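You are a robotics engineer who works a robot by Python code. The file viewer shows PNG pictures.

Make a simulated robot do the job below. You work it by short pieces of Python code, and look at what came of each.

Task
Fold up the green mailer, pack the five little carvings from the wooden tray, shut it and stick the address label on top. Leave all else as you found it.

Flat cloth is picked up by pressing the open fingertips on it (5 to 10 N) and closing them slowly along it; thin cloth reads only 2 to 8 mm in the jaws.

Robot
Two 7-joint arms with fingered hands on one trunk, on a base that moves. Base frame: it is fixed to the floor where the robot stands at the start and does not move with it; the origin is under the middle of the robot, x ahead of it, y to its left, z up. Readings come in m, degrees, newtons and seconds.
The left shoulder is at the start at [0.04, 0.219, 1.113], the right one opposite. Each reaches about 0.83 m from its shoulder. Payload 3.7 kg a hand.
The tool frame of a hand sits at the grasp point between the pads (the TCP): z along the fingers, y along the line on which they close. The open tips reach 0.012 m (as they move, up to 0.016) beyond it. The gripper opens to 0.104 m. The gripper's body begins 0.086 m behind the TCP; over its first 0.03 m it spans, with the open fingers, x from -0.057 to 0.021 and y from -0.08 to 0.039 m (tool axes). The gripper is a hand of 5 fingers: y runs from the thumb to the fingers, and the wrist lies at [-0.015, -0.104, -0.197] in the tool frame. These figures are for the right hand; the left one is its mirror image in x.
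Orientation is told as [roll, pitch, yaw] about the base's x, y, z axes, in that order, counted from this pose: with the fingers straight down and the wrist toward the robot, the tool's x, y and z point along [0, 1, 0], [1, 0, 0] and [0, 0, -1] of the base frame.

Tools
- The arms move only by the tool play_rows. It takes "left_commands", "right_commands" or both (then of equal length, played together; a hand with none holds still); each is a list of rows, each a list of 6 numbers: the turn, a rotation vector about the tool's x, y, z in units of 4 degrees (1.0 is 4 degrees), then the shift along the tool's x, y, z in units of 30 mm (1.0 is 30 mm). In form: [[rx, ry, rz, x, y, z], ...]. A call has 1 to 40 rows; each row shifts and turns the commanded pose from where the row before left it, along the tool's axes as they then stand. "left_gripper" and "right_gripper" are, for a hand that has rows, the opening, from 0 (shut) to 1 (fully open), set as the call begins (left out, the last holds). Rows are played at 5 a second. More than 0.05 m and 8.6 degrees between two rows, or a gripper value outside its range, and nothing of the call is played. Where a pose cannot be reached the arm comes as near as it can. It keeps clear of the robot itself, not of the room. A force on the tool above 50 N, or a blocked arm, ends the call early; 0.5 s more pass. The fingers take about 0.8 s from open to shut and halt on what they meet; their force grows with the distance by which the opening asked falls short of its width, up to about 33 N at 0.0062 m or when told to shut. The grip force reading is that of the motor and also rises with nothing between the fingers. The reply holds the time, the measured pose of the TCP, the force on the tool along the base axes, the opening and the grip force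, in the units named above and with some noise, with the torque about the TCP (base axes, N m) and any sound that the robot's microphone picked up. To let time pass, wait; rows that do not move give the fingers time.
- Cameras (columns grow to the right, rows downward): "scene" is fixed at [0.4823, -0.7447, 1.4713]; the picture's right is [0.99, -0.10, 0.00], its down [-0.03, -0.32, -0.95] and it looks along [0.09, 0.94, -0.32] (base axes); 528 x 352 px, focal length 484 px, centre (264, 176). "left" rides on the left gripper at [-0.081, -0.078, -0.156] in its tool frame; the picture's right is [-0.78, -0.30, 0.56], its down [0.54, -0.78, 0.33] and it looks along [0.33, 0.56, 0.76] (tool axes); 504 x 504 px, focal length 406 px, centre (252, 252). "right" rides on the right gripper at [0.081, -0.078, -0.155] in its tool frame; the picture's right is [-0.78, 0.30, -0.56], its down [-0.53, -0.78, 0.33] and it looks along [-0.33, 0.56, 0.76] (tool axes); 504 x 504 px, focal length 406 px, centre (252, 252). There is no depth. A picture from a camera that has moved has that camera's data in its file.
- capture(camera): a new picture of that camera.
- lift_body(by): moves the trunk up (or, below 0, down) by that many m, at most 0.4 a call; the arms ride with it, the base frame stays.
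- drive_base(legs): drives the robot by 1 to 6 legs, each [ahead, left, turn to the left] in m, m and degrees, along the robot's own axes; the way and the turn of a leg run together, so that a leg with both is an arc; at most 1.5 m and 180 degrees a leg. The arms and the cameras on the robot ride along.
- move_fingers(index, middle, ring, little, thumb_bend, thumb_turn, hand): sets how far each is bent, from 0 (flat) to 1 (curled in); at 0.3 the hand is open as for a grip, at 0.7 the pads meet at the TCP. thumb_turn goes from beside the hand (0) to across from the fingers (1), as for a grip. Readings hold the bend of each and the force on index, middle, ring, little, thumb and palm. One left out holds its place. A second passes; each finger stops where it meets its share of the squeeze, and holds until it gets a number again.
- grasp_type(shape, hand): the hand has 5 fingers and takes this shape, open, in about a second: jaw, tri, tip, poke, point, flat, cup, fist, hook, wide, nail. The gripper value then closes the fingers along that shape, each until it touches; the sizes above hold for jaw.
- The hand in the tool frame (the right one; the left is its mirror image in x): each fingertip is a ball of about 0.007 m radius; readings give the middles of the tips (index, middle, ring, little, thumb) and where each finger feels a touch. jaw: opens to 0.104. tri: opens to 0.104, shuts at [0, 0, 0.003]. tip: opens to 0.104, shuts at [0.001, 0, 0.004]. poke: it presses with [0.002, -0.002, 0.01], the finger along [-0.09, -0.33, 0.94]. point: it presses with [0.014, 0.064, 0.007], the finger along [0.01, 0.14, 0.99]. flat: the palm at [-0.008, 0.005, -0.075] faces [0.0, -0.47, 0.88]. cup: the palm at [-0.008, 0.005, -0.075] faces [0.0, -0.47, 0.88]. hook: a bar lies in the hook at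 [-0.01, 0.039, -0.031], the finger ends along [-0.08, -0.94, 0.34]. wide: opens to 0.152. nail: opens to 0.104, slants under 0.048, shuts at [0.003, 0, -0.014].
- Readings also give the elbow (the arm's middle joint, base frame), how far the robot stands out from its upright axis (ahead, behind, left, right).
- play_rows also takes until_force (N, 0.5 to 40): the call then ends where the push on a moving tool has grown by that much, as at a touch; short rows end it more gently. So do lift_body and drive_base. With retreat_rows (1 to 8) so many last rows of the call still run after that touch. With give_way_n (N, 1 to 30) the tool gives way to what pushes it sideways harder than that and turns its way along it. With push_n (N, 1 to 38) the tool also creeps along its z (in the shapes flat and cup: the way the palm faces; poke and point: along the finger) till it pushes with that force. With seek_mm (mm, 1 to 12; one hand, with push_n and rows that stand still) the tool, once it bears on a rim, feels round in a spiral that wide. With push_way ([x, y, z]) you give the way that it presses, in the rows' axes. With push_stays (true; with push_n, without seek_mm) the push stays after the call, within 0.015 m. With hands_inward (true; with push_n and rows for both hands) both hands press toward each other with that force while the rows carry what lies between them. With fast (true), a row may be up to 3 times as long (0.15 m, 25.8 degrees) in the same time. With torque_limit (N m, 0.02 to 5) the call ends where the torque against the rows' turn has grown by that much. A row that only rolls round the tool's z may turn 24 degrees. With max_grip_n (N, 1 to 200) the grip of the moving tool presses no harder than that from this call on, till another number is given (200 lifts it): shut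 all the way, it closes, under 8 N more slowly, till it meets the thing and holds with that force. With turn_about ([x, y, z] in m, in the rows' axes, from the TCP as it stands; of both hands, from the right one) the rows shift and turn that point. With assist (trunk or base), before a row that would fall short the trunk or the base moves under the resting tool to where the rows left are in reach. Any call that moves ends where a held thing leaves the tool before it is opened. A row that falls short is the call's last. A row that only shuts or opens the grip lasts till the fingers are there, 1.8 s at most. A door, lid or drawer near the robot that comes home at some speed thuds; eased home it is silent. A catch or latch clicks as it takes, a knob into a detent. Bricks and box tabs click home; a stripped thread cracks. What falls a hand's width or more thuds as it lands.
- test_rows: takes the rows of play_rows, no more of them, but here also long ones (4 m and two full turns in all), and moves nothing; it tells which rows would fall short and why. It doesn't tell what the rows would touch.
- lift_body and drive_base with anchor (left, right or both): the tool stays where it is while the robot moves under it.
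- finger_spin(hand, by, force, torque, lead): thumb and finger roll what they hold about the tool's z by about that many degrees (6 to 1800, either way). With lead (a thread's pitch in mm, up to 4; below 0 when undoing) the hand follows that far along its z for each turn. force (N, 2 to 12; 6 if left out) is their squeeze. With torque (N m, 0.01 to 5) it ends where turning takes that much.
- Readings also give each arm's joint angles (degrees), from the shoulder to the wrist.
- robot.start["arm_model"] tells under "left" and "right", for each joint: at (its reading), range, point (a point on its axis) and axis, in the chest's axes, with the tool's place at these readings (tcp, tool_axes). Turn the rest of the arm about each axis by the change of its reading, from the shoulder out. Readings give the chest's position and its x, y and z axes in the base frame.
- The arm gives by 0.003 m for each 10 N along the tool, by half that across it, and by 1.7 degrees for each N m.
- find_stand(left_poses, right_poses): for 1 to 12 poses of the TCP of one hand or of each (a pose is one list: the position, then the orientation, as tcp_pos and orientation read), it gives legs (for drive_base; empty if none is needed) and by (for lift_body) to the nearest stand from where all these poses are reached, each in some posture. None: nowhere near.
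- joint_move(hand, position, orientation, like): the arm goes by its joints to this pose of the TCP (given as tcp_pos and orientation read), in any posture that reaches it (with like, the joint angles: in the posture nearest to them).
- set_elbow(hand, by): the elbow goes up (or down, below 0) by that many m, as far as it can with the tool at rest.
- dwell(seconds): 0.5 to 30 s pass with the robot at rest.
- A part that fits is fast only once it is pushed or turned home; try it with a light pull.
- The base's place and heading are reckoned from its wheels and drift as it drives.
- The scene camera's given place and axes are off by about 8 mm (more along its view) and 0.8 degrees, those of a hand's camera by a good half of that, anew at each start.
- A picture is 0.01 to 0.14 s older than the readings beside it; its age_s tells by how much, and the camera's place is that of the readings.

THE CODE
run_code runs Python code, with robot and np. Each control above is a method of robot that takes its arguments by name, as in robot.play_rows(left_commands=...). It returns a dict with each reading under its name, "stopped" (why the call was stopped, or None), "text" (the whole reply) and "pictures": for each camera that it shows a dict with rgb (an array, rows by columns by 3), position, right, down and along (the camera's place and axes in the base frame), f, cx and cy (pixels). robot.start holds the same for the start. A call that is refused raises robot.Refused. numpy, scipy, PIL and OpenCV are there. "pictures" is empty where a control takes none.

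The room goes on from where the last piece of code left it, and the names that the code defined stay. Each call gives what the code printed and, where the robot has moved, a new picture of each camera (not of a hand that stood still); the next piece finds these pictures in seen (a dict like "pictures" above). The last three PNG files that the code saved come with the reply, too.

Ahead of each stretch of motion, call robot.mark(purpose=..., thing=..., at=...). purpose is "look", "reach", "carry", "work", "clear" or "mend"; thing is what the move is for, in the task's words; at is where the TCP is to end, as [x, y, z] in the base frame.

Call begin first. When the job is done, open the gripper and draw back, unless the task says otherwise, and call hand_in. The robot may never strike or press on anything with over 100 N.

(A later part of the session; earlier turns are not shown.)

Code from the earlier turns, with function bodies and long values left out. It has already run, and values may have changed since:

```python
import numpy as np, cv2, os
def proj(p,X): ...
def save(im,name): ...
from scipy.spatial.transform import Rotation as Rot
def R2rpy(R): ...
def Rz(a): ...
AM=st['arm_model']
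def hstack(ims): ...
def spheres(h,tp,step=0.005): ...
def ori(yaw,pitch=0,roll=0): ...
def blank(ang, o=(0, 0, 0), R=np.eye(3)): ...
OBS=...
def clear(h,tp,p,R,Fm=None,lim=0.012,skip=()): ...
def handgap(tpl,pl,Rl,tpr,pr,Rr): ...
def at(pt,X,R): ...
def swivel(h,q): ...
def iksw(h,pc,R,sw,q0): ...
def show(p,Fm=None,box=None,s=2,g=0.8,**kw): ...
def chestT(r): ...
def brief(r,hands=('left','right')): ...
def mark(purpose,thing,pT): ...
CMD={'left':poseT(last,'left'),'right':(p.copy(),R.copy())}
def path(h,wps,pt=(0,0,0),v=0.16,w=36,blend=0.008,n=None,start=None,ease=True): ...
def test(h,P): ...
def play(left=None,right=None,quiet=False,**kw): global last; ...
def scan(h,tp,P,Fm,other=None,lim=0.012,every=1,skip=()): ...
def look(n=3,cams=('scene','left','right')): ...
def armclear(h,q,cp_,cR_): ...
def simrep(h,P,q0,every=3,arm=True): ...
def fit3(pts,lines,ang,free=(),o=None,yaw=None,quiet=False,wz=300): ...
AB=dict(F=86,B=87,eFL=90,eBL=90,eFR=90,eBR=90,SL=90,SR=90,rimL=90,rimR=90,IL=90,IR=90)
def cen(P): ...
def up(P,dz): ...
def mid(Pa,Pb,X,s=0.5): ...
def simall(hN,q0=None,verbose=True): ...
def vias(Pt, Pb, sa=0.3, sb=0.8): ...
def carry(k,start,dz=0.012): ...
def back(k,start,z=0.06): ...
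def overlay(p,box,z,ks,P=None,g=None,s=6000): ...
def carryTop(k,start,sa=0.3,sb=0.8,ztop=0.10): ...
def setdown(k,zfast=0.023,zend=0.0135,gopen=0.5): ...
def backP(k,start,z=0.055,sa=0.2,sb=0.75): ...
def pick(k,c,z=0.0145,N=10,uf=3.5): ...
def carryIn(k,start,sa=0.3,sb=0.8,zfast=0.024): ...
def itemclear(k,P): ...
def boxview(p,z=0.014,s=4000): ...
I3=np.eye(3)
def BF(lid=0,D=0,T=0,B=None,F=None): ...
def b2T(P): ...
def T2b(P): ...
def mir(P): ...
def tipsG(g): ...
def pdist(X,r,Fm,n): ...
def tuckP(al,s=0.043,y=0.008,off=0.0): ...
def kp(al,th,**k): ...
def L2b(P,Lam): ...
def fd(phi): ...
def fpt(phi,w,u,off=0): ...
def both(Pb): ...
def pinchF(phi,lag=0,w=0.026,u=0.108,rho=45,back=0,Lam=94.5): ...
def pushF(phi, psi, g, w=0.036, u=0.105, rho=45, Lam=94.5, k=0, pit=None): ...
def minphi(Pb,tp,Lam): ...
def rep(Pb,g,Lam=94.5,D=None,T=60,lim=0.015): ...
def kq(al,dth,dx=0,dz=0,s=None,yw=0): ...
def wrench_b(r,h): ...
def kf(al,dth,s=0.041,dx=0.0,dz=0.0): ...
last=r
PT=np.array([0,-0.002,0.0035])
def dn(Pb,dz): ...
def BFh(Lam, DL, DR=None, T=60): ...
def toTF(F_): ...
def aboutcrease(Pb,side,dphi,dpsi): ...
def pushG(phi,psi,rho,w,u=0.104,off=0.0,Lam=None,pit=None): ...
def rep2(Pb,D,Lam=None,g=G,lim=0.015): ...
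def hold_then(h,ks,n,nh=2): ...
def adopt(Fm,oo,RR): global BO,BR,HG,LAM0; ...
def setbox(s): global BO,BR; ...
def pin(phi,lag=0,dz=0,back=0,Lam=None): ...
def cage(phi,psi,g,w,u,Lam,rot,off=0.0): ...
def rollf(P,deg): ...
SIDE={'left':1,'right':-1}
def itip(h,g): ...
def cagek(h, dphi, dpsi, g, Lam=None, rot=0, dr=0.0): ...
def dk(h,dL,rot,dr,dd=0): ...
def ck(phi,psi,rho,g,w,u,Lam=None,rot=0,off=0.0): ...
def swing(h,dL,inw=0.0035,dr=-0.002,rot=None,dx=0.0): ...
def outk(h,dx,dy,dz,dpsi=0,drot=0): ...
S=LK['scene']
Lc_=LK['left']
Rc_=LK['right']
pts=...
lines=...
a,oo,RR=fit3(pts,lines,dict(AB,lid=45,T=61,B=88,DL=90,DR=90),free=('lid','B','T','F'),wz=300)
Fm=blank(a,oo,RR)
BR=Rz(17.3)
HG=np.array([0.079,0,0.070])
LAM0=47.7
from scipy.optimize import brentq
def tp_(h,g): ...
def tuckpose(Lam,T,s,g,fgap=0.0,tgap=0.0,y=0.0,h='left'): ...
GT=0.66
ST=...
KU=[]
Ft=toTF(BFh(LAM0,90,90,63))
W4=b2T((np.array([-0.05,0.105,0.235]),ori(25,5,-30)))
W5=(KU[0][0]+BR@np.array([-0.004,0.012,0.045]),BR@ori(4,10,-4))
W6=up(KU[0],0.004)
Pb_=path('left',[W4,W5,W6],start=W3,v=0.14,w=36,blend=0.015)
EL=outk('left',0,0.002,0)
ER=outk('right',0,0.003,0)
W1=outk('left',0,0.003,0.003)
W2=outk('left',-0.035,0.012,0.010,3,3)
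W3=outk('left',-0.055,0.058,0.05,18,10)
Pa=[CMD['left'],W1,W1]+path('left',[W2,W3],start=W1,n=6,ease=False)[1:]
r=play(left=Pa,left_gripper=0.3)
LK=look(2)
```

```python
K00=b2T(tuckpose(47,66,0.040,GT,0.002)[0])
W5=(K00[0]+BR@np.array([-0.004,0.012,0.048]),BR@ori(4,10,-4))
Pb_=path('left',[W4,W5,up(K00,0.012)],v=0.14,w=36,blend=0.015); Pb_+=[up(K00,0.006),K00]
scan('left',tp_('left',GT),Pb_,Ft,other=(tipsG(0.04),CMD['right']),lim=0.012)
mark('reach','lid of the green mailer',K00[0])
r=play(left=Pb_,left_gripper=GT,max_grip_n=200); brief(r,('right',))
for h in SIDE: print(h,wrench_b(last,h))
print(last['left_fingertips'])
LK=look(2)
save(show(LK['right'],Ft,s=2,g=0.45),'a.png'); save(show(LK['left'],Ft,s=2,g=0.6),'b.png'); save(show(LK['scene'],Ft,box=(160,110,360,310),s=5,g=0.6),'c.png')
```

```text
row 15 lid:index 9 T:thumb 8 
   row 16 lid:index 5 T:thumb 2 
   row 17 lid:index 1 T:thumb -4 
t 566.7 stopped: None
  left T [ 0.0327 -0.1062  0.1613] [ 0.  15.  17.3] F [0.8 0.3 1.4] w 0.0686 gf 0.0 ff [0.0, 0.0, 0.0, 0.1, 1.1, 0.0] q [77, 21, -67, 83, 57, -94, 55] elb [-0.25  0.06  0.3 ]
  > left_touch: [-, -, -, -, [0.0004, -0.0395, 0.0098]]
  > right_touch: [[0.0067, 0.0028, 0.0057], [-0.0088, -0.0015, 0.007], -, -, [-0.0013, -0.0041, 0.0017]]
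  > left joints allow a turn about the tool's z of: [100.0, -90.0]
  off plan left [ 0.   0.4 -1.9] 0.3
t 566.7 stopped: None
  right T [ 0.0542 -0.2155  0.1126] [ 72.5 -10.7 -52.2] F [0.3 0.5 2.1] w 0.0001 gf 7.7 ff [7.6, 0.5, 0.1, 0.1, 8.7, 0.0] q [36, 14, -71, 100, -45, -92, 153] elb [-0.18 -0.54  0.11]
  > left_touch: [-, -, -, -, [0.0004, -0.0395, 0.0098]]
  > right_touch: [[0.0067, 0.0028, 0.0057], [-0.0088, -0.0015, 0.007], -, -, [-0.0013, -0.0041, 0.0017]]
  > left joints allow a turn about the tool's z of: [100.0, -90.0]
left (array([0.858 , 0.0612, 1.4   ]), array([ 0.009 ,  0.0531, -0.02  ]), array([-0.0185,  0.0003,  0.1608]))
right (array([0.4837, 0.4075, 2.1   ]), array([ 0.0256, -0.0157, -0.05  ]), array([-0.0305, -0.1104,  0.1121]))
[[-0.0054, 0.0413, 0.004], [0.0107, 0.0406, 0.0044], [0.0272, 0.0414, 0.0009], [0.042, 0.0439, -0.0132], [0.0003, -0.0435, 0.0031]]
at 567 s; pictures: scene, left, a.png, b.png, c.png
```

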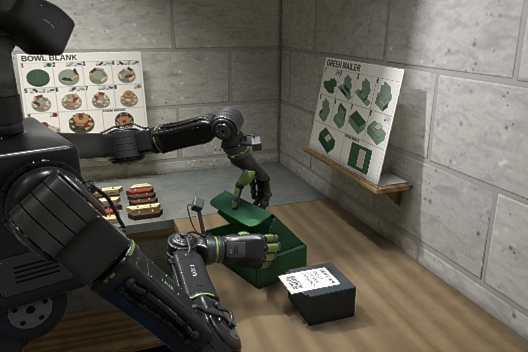

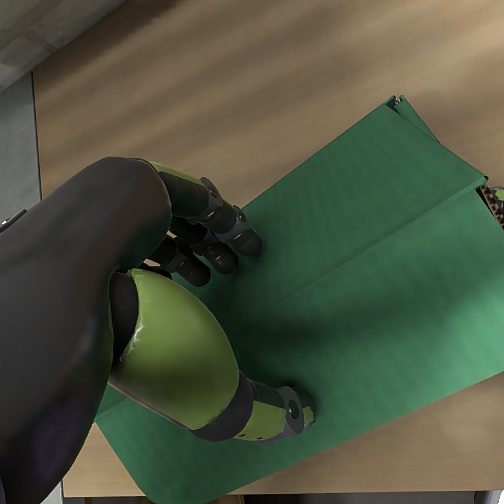

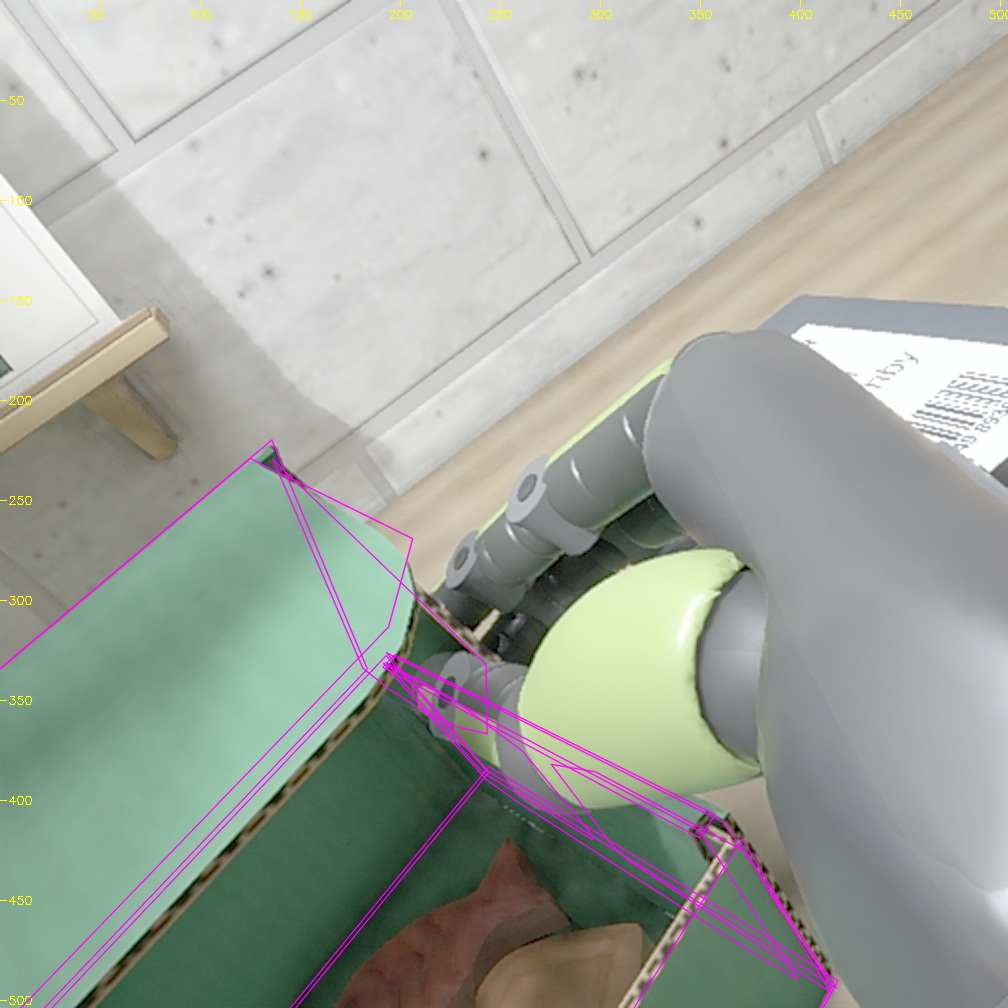

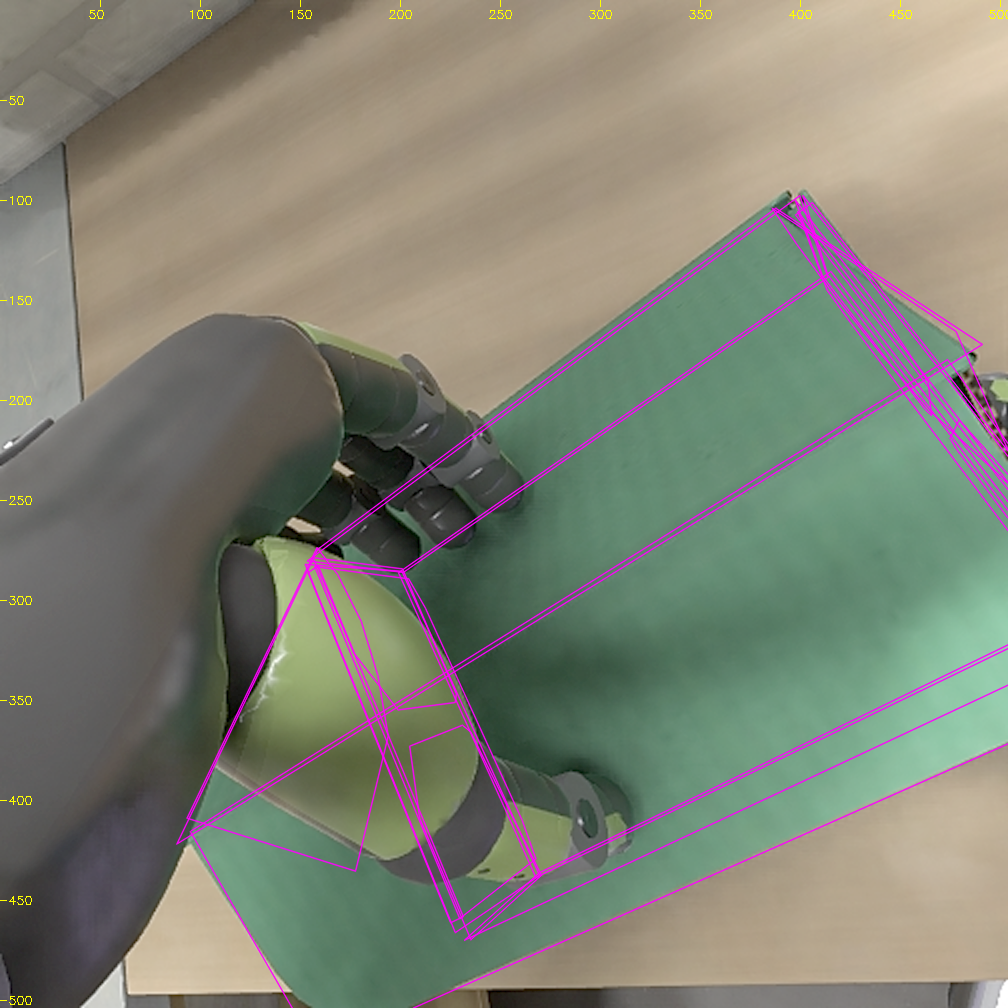

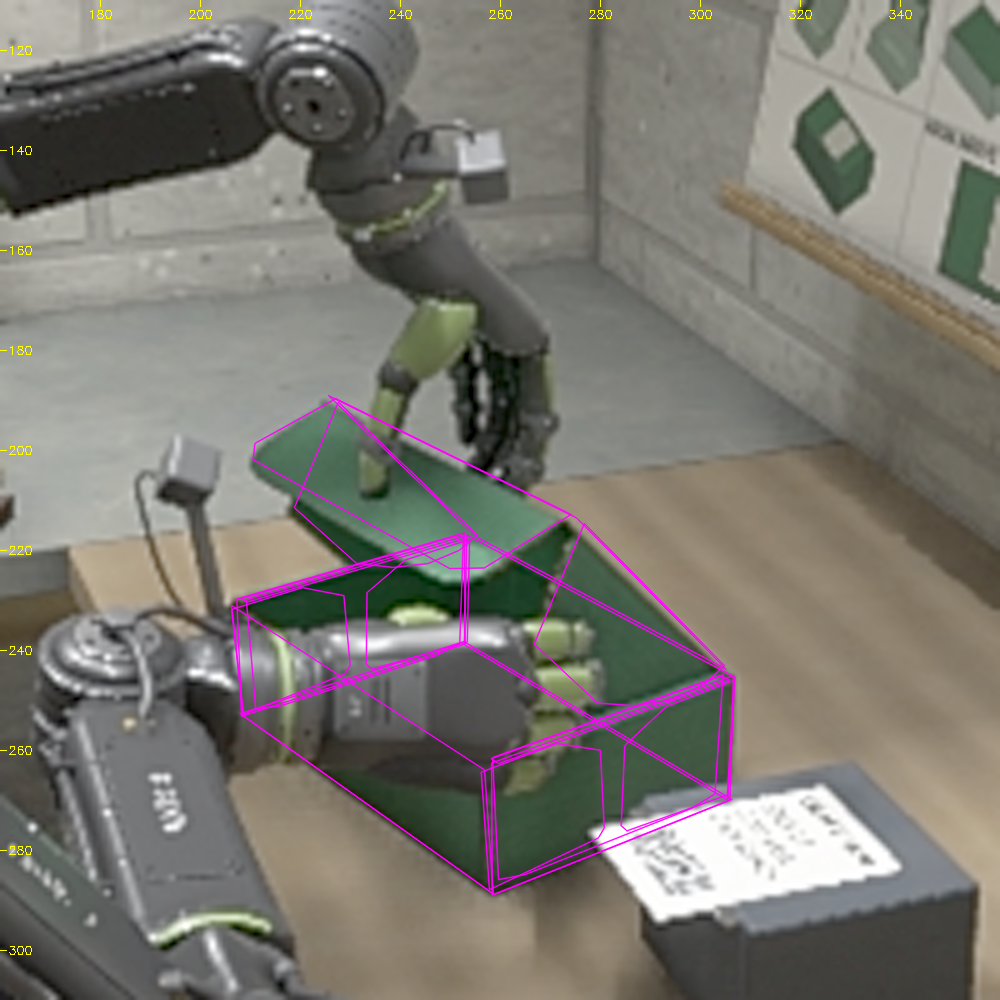

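```python
import inspect
V=look(3)
Fm=toTF(BFh(47,90,90,68))
save(show(V['scene'],None,(130,120,400,330),5),'a.png') if False else None
for k in KU: print(np.round(T2b(k)[0],4), np.round(R2rpy(T2b(k)[1]),1))
print(AB, OBS)
print(last['text'])
```

```text
[-0.0186 -0.      0.1665] [ 0.  12.5  0. ]
[-0.0236  0.      0.1529] [-0.   8.9  0. ]
[-0.0272  0.      0.1379] [0.  3.1 0. ]
[-0.0273  0.      0.1239] [ 0.  -1.7  0. ]
[-0.0264  0.      0.1136] [-0.  -4.5  0. ]
[-0.0276 -0.      0.106 ] [-0.  -7.7  0. ]
[-0.0289  0.      0.0997] [-0.  -9.4  0. ]
[-0.0296  0.      0.095 ] [ 0.  -8.8 -0. ]
{'F': 86, 'B': 88, 'eFL': 90, 'eBL': 90, 'eFR': 90, 'eBR': 90, 'SL': 90, 'SR': 90, 'rimL': 90, 'rimR': 90, 'IL': 90, 'IR': 90} {'table': ((-0.105, -0.93, -0.035), (0.44, 0.258, -0.002)), 'bench': ((-1.5, 0.26, -0.045), (0.44, 0.9, -0.001)), 'disp': ((0.063, -0.412, 0), (0.175, -0.29, 0.074)), 'label': ((0.029, -0.392, 0.07), (0.148, -0.31, 0.076)), 'shelf': ((0.33, -0.22, 0.16), (0.45, 0.27, 0.56)), 'wall': ((0.44, -1, -1), (0.6, 1, 1)), 'parts': ((-0.6, 0.28, 0), (-0.125, 0.7, 0.035))}
time: 566.7
left_tcp_pos: [0.5654, 0.4178, 1.0137]
left_orientation: [0.0, 15.0, 31.5]
left_force: [0.7, 0.5, 1.4]
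left_ft_torque: [-0.02, 0.05, -0.02]
left_grip_width: 0.0686
left_grasp_force: 0.0
left_shape: jaw
left_bend: [0.44, 0.44, 0.44, 0.44, 0.43, 0.99]
left_finger forces: [0.0, 0.0, 0.0, 0.1, 1.1, 0.0]
left_fingertips: [[-0.0054, 0.0413, 0.004], [0.0107, 0.0406, 0.0044], [0.0272, 0.0414, 0.0009], [0.042, 0.0439, -0.0132], [0.0003, -0.0435, 0.0031]]
left_touch: [-, -, -, -, [0.0004, -0.0395, 0.0098]]
left_joint angles: [77.4, 21.4, -67.2, 83.2, 56.9, -93.9, 54.8]
left_elbow: [0.2511, 0.5089, 1.1553]
right_tcp_pos: [0.613, 0.3171, 0.965]
right_orientation: [72.5, -10.7, -38.0]
right_force: [0.2, 0.6, 2.1]
right_ft_torque: [0.03, 0.0, -0.05]
right_grip_width: 0.0001
right_grasp_force: 7.7
right_shape: jaw
right_bend: [0.68, 0.7, 0.72, 0.72, 0.7, 1.0]
right_finger forces: [7.6, 0.5, 0.1, 0.1, 8.7, 0.0]
right_fingertips: [[0.0058, 0.0078, 0.0045], [-0.0106, 0.0054, 0.0051], [-0.0273, 0.0001, -0.0003], [-0.0429, 0.0025, -0.0121], [-0.0007, -0.0092, 0.0034]]
right_touch: [[0.0067, 0.0028, 0.0057], [-0.0088, -0.0015, 0.007], -, -, [-0.0013, -0.0041, 0.0017]]
right_joint angles: [35.6, 13.5, -71.0, 99.8, -45.2, -92.5, 152.9]
right_elbow: [0.465, -0.0545, 0.9619]
left joints allow a turn about the tool's z of: [100.0, -90.0]
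trunk travel left (down, up): [-0.453, 0.018]
robot x, y, heading: [0.1258, 0.0633, 31.1]
stands out: [0.635, 0.304, 0.394, 0.336]
chest position: [0.1286, 0.0662, 1.2134]
chest axes: [[0.8579, 0.5139, -0.0026], [-0.5139, 0.8579, -0.0004], [0.002, 0.0017, 1.0]]
at 567 s; pictures: none, as the robot has not moved
```

```python
save(show(V['scene'],None,None,3),'a.png'); save(hstack([show(V['left'],None,None,1.9),show(V['right'],None,None,1.9)]),'b.png')
print(V['scene']['position'], V['scene']['along'])
```

```text
Traceback (most recent call last):
  File "code339", line 1, in <module>
    save(show(V['scene'],None,None,3),'a.png'); save(hstack([show(V['left'],None,None,1.9),show(V['right'],None,None,1.9)]),'b.png')
                                                             ~~~~^^^^^^^^^^^^^^^^^^^^^^^^^
  File "code15", line 20, in show
    im=np.ascontiguousarray(gam(crop(p,box,s,grid=(50 if s<=3 else 20 if s<=5 else 10)),g))
                                ~~~~^^^^^^^^^^^^^^^^^^^^^^^^^^^^^^^^^^^^^^^^^^^^^^^^^^^
  File "code4", line 14, in crop
    cv2.line(im,((x-x0)*s,0),((x-x0)*s,6),(255,255,0),1); cv2.putText(im,str(x),((x-x0)*s-12,18),0,0.4,(255,255,0),1)
    ~~~~~~~~^^^^^^^^^^^^^^^^^^^^^^^^^^^^^^^^^^^^^^^^^^^^
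cv2.error: OpenCV(4.12.0) :-1: error: (-5:Bad argument) in function 'line'
> Overload resolution failed:
>  - Can't parse 'pt1'. Sequence item with index 0 has a wrong type
>  - Can't parse 'pt1'. Sequence item with index 0 has a wrong type
at 567 s; pictures: a.png
```

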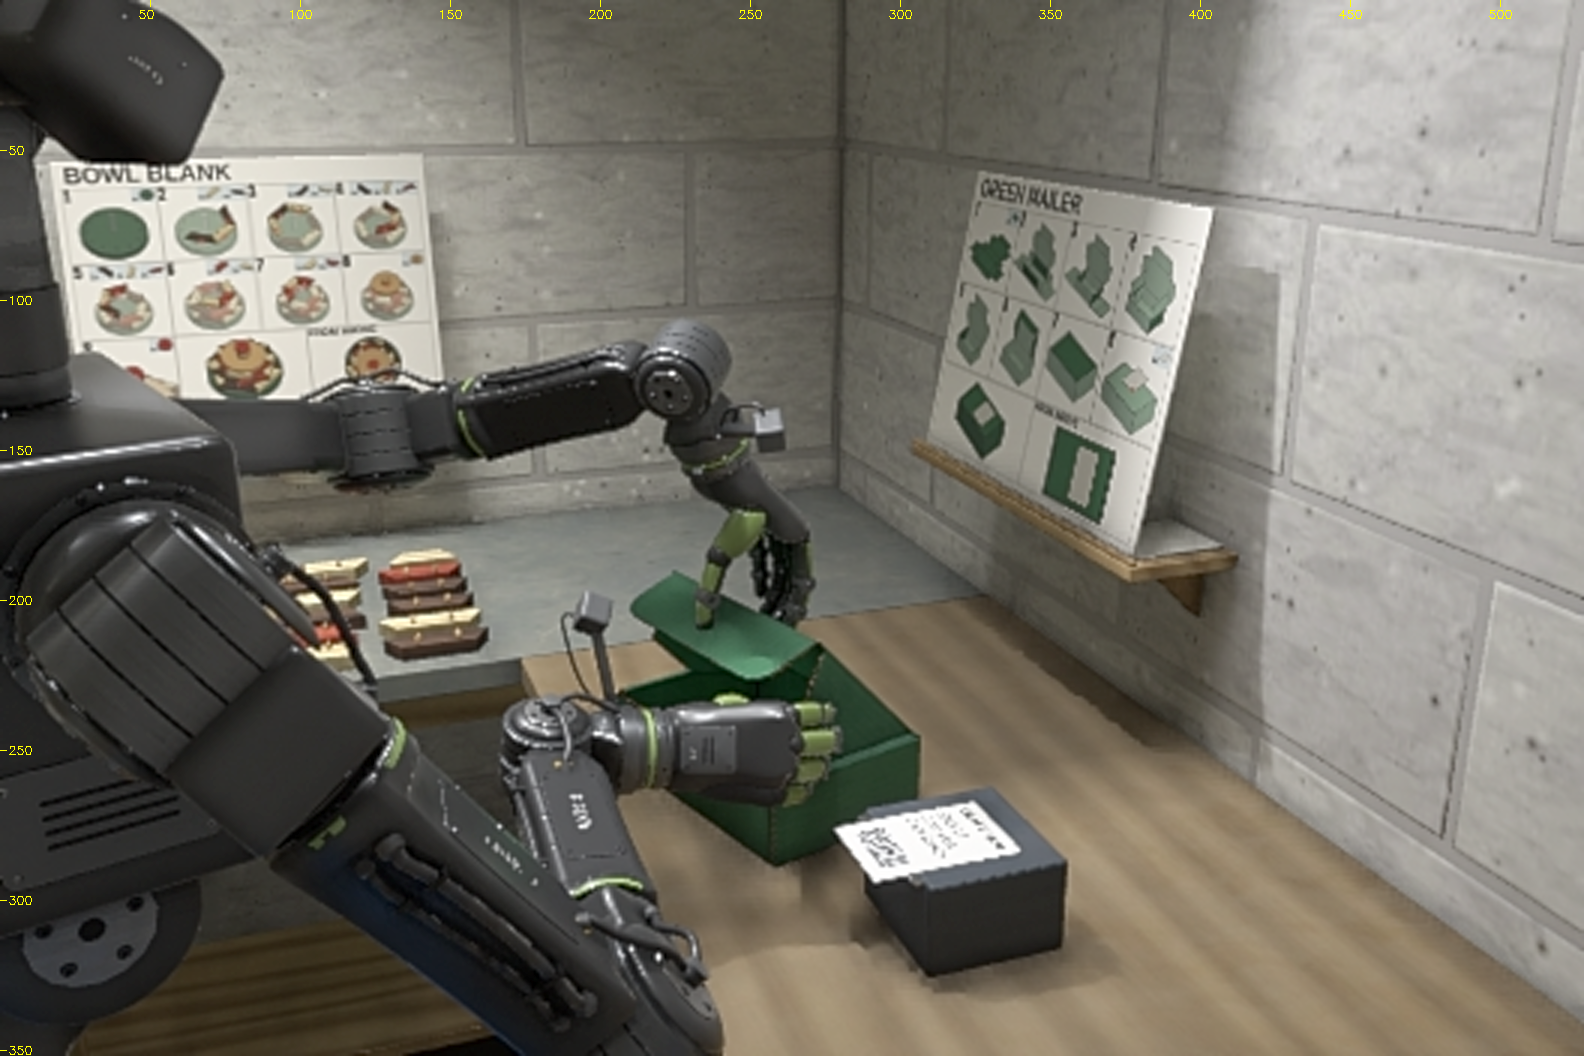

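```python
save(show(V['left'],None,None,2),'b.png'); save(show(V['right'],None,None,2),'c.png')
```

```text
at 567 s; pictures: b.png, c.png
```

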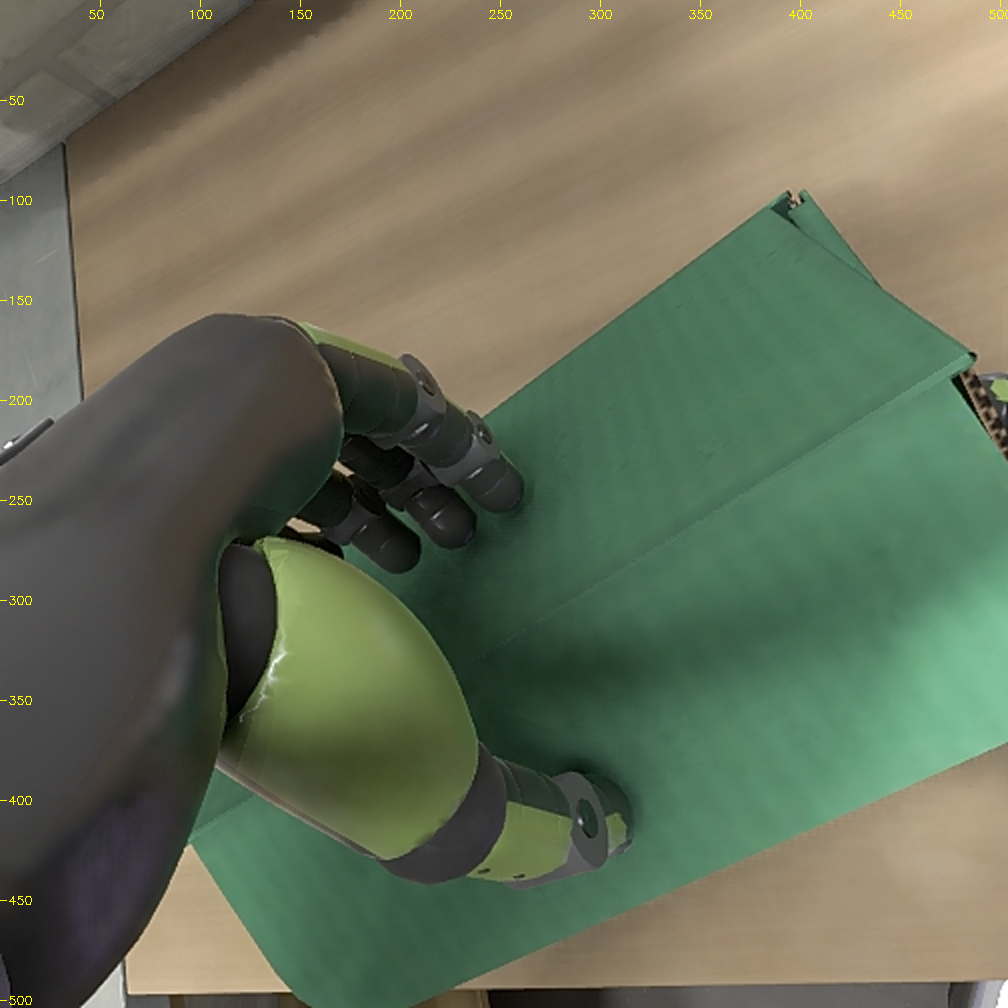

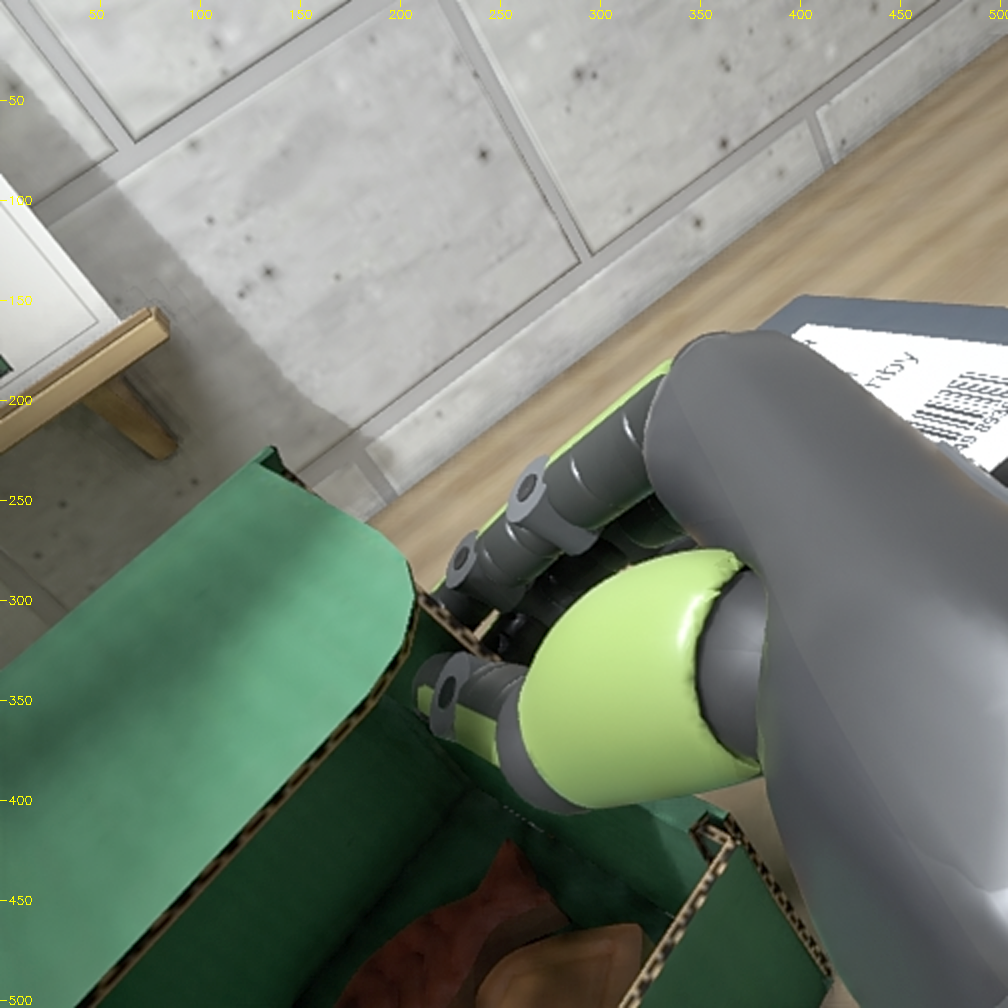

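```python
cp,cR=chestT(last); print(cp)
print(PT)
```

```text
[-0.4768 -0.3403  0.361 ]
[ 0.     -0.002   0.0035]
at 567 s; pictures: none, as the robot has not moved
```

```python
qr=np.array(last['right_joint angles']); print(AM['right']['range'], 'sw',swivel('right',qr))
def ikT(h,P,sw,q0): return iksw(h,cR.T@(P[0]-cp),cR.T@P[1],sw,np.array(q0,float))
print(ori(0,-60))
def LR(head,pitch,phi): return ori(head,pitch)@Rot.from_rotvec([0,np.radians(phi),0]).as_matrix()
for pitch in (-55,-65):
  for phi in (0,20,-20):
    R=LR(0,pitch,phi); P=at(PT,(0.044,-0.350,0.072),R)
    print('pitch',pitch,'phi',phi,'z',np.round(R[:,2],2),'| shut',clear('right',tipsG(0),*P,None,0.03,('label',)),'| open',clear('right',tipsG(0.25),*P,None,0.03,('label',)))
    for sw in (20,40,60,80):
        q,c,m=ikT('right',P,sw,[0,20,-40,120,-20,-60,60]); print('    sw',sw,np.round(q).astype(int).tolist(),round(c,3),round(m),armclear('right',q,cp,cR))
```

```text
[[-66.0, 170.0], [-23.0, 147.0], [-147.0, 147.0], [2.0, 144.0], [-164.0, 164.0], [-115.0, 115.0], [-172.0, 172.0]] sw 46.05999399499739
[[ 0.     0.5    0.866]
 [ 1.     0.     0.   ]
 [ 0.     0.866 -0.5  ]]
pitch -55 phi 0 z [ 0.82  0.   -0.57] | shut disp:index 7 | open disp:index 10
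    sw 20 [1, 17, -38, 113, -70, -60, 76] 0.0 31 ('table', 71, array([-0.33, -0.61,  0.05]))
    sw 40 [14, 28, -55, 113, -63, -76, 83] 0.0 31 ('table', 71, array([-0.26, -0.65,  0.08]))
    sw 60 [31, 35, -76, 113, -54, -90, 92] 0.0 25 ('table', 71, array([-0.19, -0.66,  0.13]))
    sw 80 [51, 35, -100, 113, -42, -103, 104] 0.0 12 ('table', 71, array([-0.13, -0.64,  0.19]))
pitch -55 phi 20 z [ 0.77  0.34 -0.54] | shut disp:ring 2 | open disp:ring 6
    sw 20 [-8, 18, -23, 116, -65, -30, 86] 0.0 28 ('table', 55, array([-0.37, -0.64,  0.06]))
    sw 40 [1, 32, -38, 116, -65, -46, 98] 0.0 28 ('table', 55, array([-0.31, -0.69,  0.09]))
    sw 60 [16, 43, -59, 116, -61, -61, 108] 0.0 28 ('table', 55, array([-0.24, -0.71,  0.13]))
    sw 80 [39, 48, -87, 116, -55, -76, 118] 0.0 28 ('table', 55, array([-0.18, -0.71,  0.18]))
pitch -55 phi -20 z [ 0.77 -0.34 -0.54] | shut disp:index 5 | open disp:index 8
    sw 20 [11, 10, -48, 103, -76, -82, 67] 0.0 33 ('table', 64, array([-0.29, -0.56,  0.06]))
    sw 40 [24, 19, -64, 103, -65, -98, 72] 0.0 17 ('table', 64, array([-0.22, -0.58,  0.09]))
    sw 60 [40, 23, -83, 103, -51, -111, 81] 0.0 4 ('table', 64, array([-0.16, -0.59,  0.13]))
    sw 80 [56, 22, -103, 103, -33, -122, 94] 0.0 -7 ('table', 64, array([-0.11, -0.57,  0.19]))
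pitch -65 phi 0 z [ 0.91  0.   -0.42] | shut disp:index 9 | open disp:index 13
    sw 20 [0, 17, -39, 107, -87, -58, 91] 0.0 37 ('table', 43, array([-0.34, -0.61,  0.05]))
    sw 40 [13, 27, -57, 107, -77, -75, 93] 0.0 37 ('table', 43, array([-0.27, -0.64,  0.08]))
    sw 60 [29, 33, -78, 107, -67, -90, 98] 0.0 25 ('table', 43, array([-0.2 , -0.65,  0.12]))
    sw 80 [48, 33, -101, 107, -54, -105, 106] 0.0 10 ('table', 43, array([-0.14, -0.63,  0.17]))
pitch -65 phi 20 z [ 0.85  0.34 -0.4 ] | shut disp:ring 3 | open disp:ring 10
    sw 20 [-9, 18, -23, 109, -99, -29, 115] 0.0 35 ('table', 26, array([-0.38, -0.63,  0.06]))
    sw 40 [0, 31, -40, 109, -87, -46, 114] 0.0 35 ('table', 26, array([-0.32, -0.68,  0.08]))
    sw 60 [15, 41, -61, 109, -78, -63, 117] 0.0 35 ('table', 26, array([-0.25, -0.71,  0.12]))
    sw 80 [36, 45, -88, 109, -69, -79, 122] 0.0 35 ('table', 26, array([-0.18, -0.7 ,  0.17]))
pitch -65 phi -20 z [ 0.85 -0.34 -0.4 ] | shut disp:index 7 | open disp:index 11
    sw 20 [10, 10, -49, 96, -88, -81, 78] 0.0 33 ('table', 36, array([-0.3 , -0.56,  0.05]))
    sw 40 [23, 18, -66, 96, -75, -97, 80] 0.0 18 ('table', 36, array([-0.23, -0.58,  0.08]))
    sw 60 [37, 22, -85, 96, -61, -111, 86] 0.0 4 ('table', 36, array([-0.17, -0.58,  0.12]))
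    sw 80 [53, 21, -104, 96, -44, -123, 97] 0.0 -8 ('table', 36, array([-0.12, -0.56,  0.17]))
at 567 s; pictures: none, as the robot has not moved
```

```python
Fm=toTF(BFh(46,88,88,70))
PRE=at(PT,(-0.03,-0.350,0.078),ori(0,-60))
w0=outk('right',0,0.003,0.003)
wps=[outk('right',-0.035,0.012,0.010,3,3),outk('right',-0.055,0.058,0.03,18,0),PRE]
PR=[CMD['right'],w0,w0]+path('right',wps,start=w0,v=0.12,w=34,blend=0.012)[1:]
print(len(PR))
scan('right',tipsG(0.3),PR,Fm,other=(tp_('left',GT),CMD['left']),lim=0.02)
Q=simrep('right',PR,qr)
def drawhand(im,p,h,tp,P,s,box=(0,0),col=(255,0,0)):
    sp,nm=spheres(h,tp,0.01); X=P[0]+sp[:,:3]@P[1].T
    for x,r_ in zip(X,sp[:,3]):
        uv=proj(p,x); d=(x-np.array(p['position']))@np.array(p['along'])
        cv2.circle(im,(int((uv[0]-box[0])*s),int((uv[1]-box[1])*s)),int(r_/d*p['f']*s),col,1)
    return im
bx=(130,130,380,340)
im=show(V['scene'],toTF(BFh(25,88,88,100)),bx,5); drawhand(im,V['scene'],'right',tipsG(0.3),PRE,5,bx); save(im,'a.png')
```

```text
20
   row 0 T:thumb 12 DR:thumb 9 
   row 1 T:thumb 11 DR:thumb 6 
   row 2 T:thumb 11 DR:thumb 6 
   row 3 T:thumb 12 DR:thumb 6 
   row 4 T:thumb 16 DR:thumb 8 
   0 [36, 14, -71, 100, -45, -92, 153] m 19 err 4 ('table', 77, array([-0.18, -0.54,  0.11]))
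   3 [36, 15, -71, 102, -44, -93, 151] m 21 err 0 ('table', 77, array([-0.18, -0.55,  0.11]))
   6 [33, 31, -71, 121, -39, -85, 150] m 22 err 0 ('table', 93, array([-0.18, -0.64,  0.13]))
   9 [34, 39, -75, 126, -41, -85, 139] m 18 err 0 ('table', 110, array([-0.18, -0.67,  0.15]))
   12 [35, 37, -81, 125, -48, -94, 124] m 19 err 0 ('table', 106, array([-0.18, -0.66,  0.14]))
   15 [35, 35, -87, 123, -55, -101, 108] m 14 err 0 ('table', 101, array([-0.18, -0.65,  0.14]))
   18 [35, 33, -93, 119, -62, -107, 95] m 8 err 0 ('table', 97, array([-0.18, -0.65,  0.13]))
   19 [35, 33, -94, 119, -63, -107, 93] m 8 err 0 ('table', 97, array([-0.18, -0.65,  0.13]))
at 567 s; pictures: a.png
```

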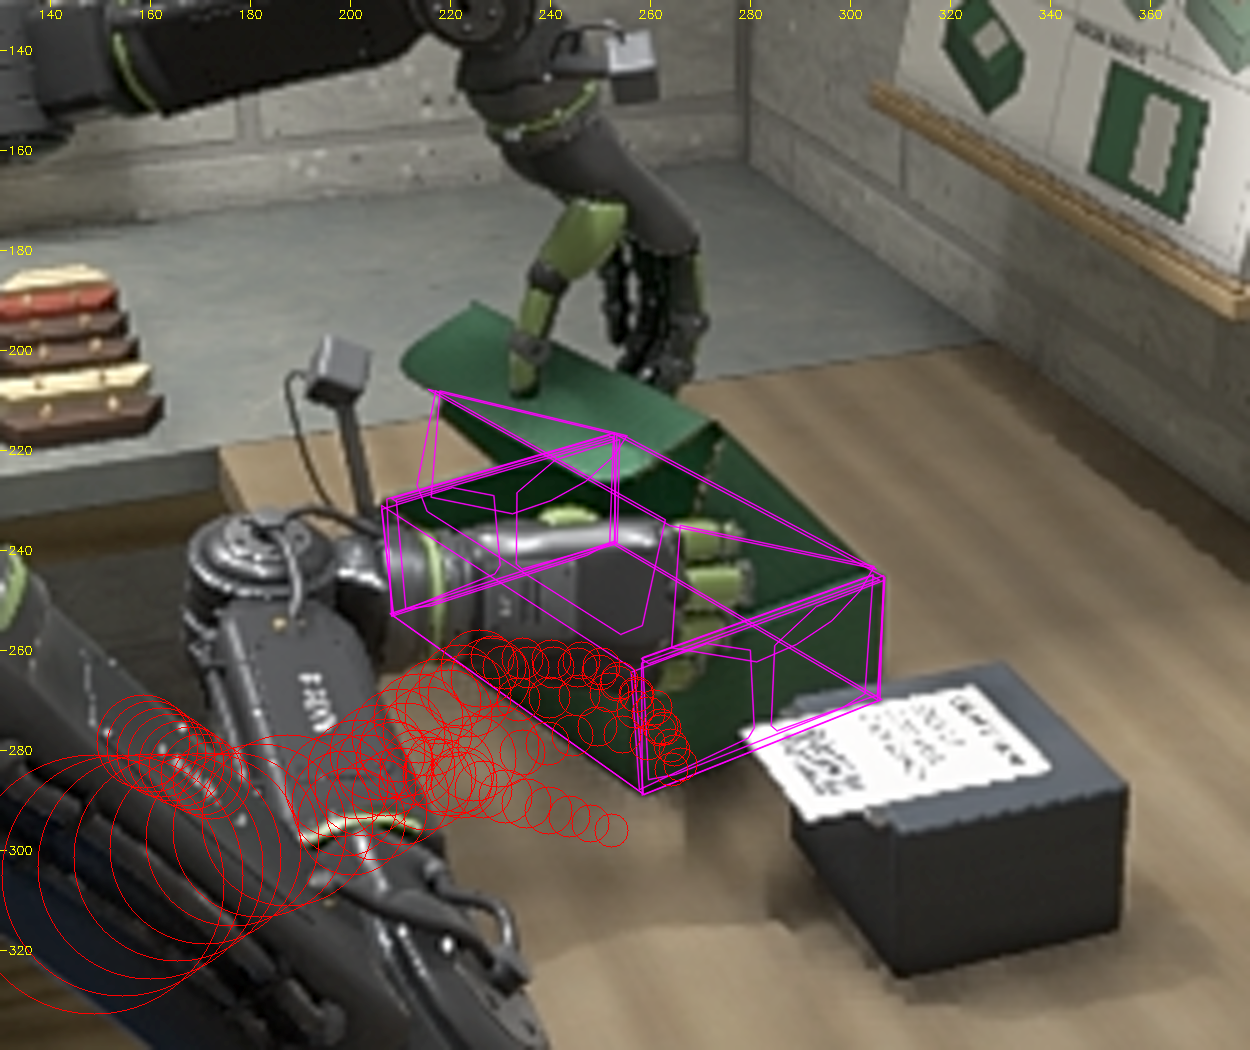

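```python
mark('clear','green mailer, right dust flap',PRE[0])
r=play(right=PR,right_gripper=0.3,max_grip_n=200); brief(r,('left',)); print(wrench_b(r,'left'))
V=look(3)
Fm=toTF(BFh(47,88,88,68))
save(show(V['scene'],Fm,bx,5),'a.png'); save(hstack([show(V['left'],Fm,None,2)[:, :],])[:, :],'b.png')
```

```text
t 571.6 stopped: None
  right T [-0.0342 -0.3491  0.0802] [  0.1 -59.7  -0.3] F [0.2 1.6 0.2] w 0.0314 gf 0.1 ff [0.1, 0.1, 0.1, 0.0, 0.0, 0.0] q [24, 33, -82, 118, -69, -99, 90] elb [-0.22 -0.65  0.11]
  > left_touch: [-, -, -, -, [0.0006, -0.0377, 0.008]]
  > right joints allow a turn about the tool's z of: [100.0, -290.0]
  off plan right [-2.2  0.9 -1.2] 0.3
t 571.6 stopped: None
  left T [ 0.0338 -0.1087  0.1625] [ 0.  15.  17.3] F [-0.6  0.1  0.8] w 0.0674 gf 0.0 ff [0.0, 0.0, 0.0, 0.0, 1.2, 0.1] q [77, 21, -67, 83, 57, -94, 55] elb [-0.25  0.06  0.3 ]
  > left_touch: [-, -, -, -, [0.0006, -0.0377, 0.008]]
  > right joints allow a turn about the tool's z of: [100.0, -290.0]
(array([-0.5118,  0.3131,  0.8   ]), array([-0.0132,  0.055 ,  0.    ]), array([-0.0182, -0.0024,  0.162 ]))
at 572 s; pictures: scene, right, a.png, b.png
```

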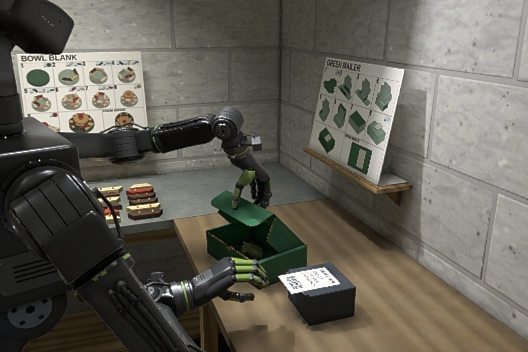

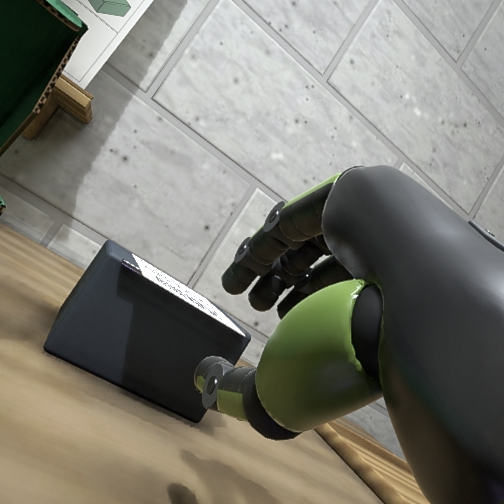

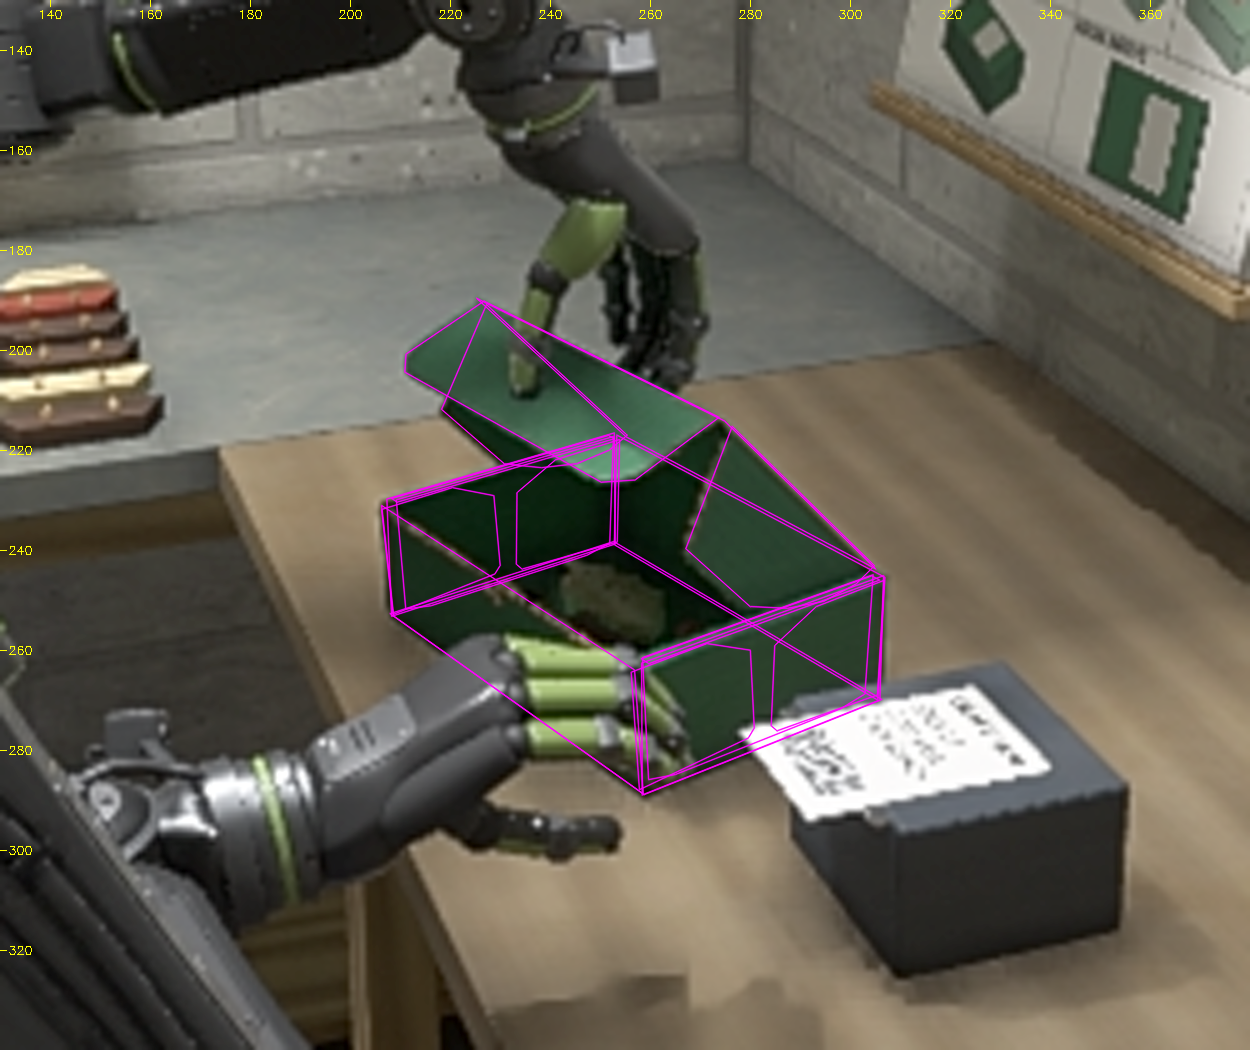

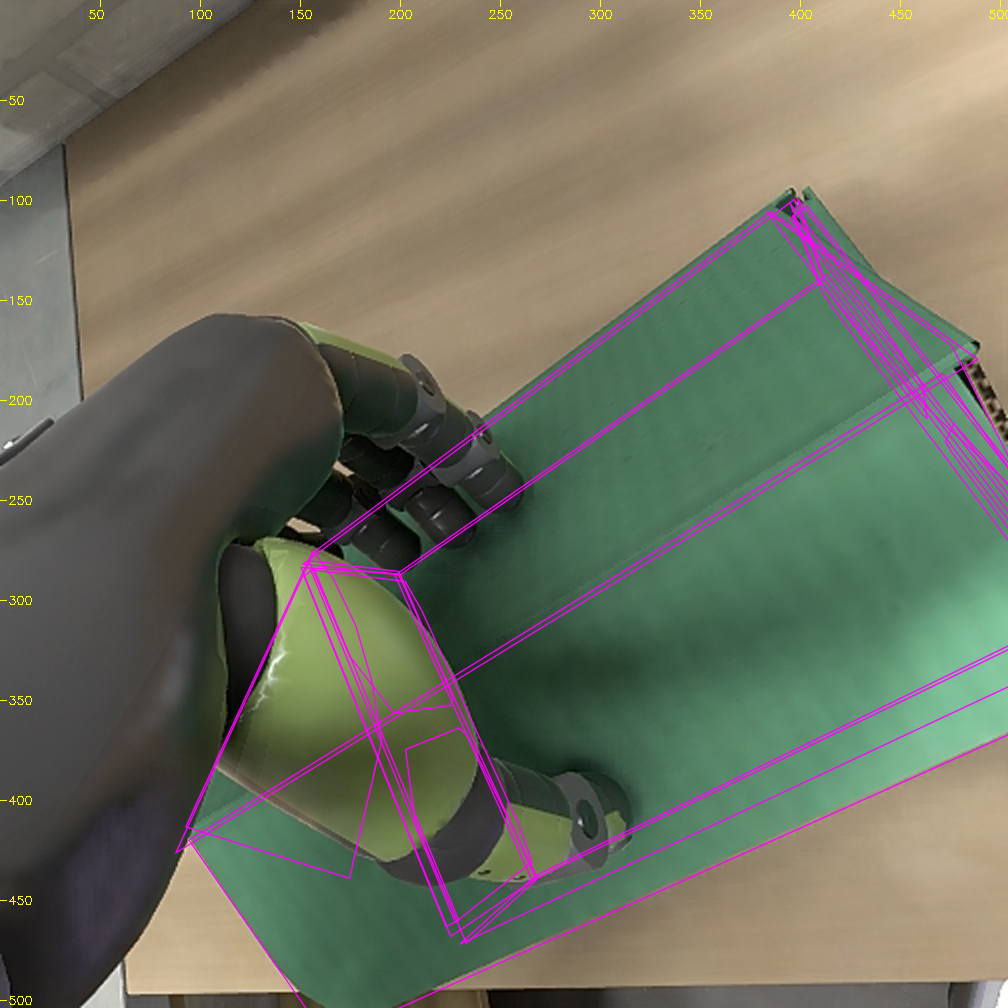

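```python
print(T2b(CMD['left']))
PL=path('left',KU[1:4],v=0.025,w=10,blend=0.003)
print(len(PL))
mark('work','green mailer, lid and tuck',KU[3][0])
r=play(left=PL); print(wrench_b(r,'left')); print(r['left_fingertips'])
V=look(3,('scene','left'))
Fm=toTF(BFh(33,88,88,92))
save(show(V['scene'],Fm,(190,160,330,300),8),'a.png'); save(show(V['left'],Fm,None,2),'b.png')
```

```text
(array([-0.0186, -0.    ,  0.1627]), array([[-0.    ,  0.9671, -0.2546],
       [ 1.    ,  0.    , -0.    ],
       [ 0.    , -0.2546, -0.9671]]))
12
t 574.2 stopped: None
  left T [ 0.0246 -0.1096  0.1249] [ 0.2 -1.8 17.3] F [-0.6  1.2  3.8] w 0.0672 gf 4.9 ff [2.3, 2.0, 0.4, 0.0, 2.9, 0.0] q [71, 28, -73, 101, 38, -86, 67] elb [-0.28  0.08  0.27]
  > left_touch: [[-0.006, 0.0355, 0.0075], [0.0107, 0.04, 0.0109], -, -, [-0.0001, -0.036, 0.007]]
  > left joints allow a turn about the tool's z of: [150.0, -130.0]
  off plan left [ 0.2 -0.5  0.5] 0.2
(array([-0.2459,  1.3227,  3.8   ]), array([ 0.0402, -0.1067, -0.03  ]), array([-0.0273, -0.0005,  0.1244]))
[[-0.0062, 0.0383, 0.0041], [0.0108, 0.041, 0.0028], [0.027, 0.0363, 0.0008], [0.0424, 0.0366, -0.0116], [-0.0003, -0.0419, 0.0031]]
at 574 s; pictures: scene, left, a.png, b.png
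```

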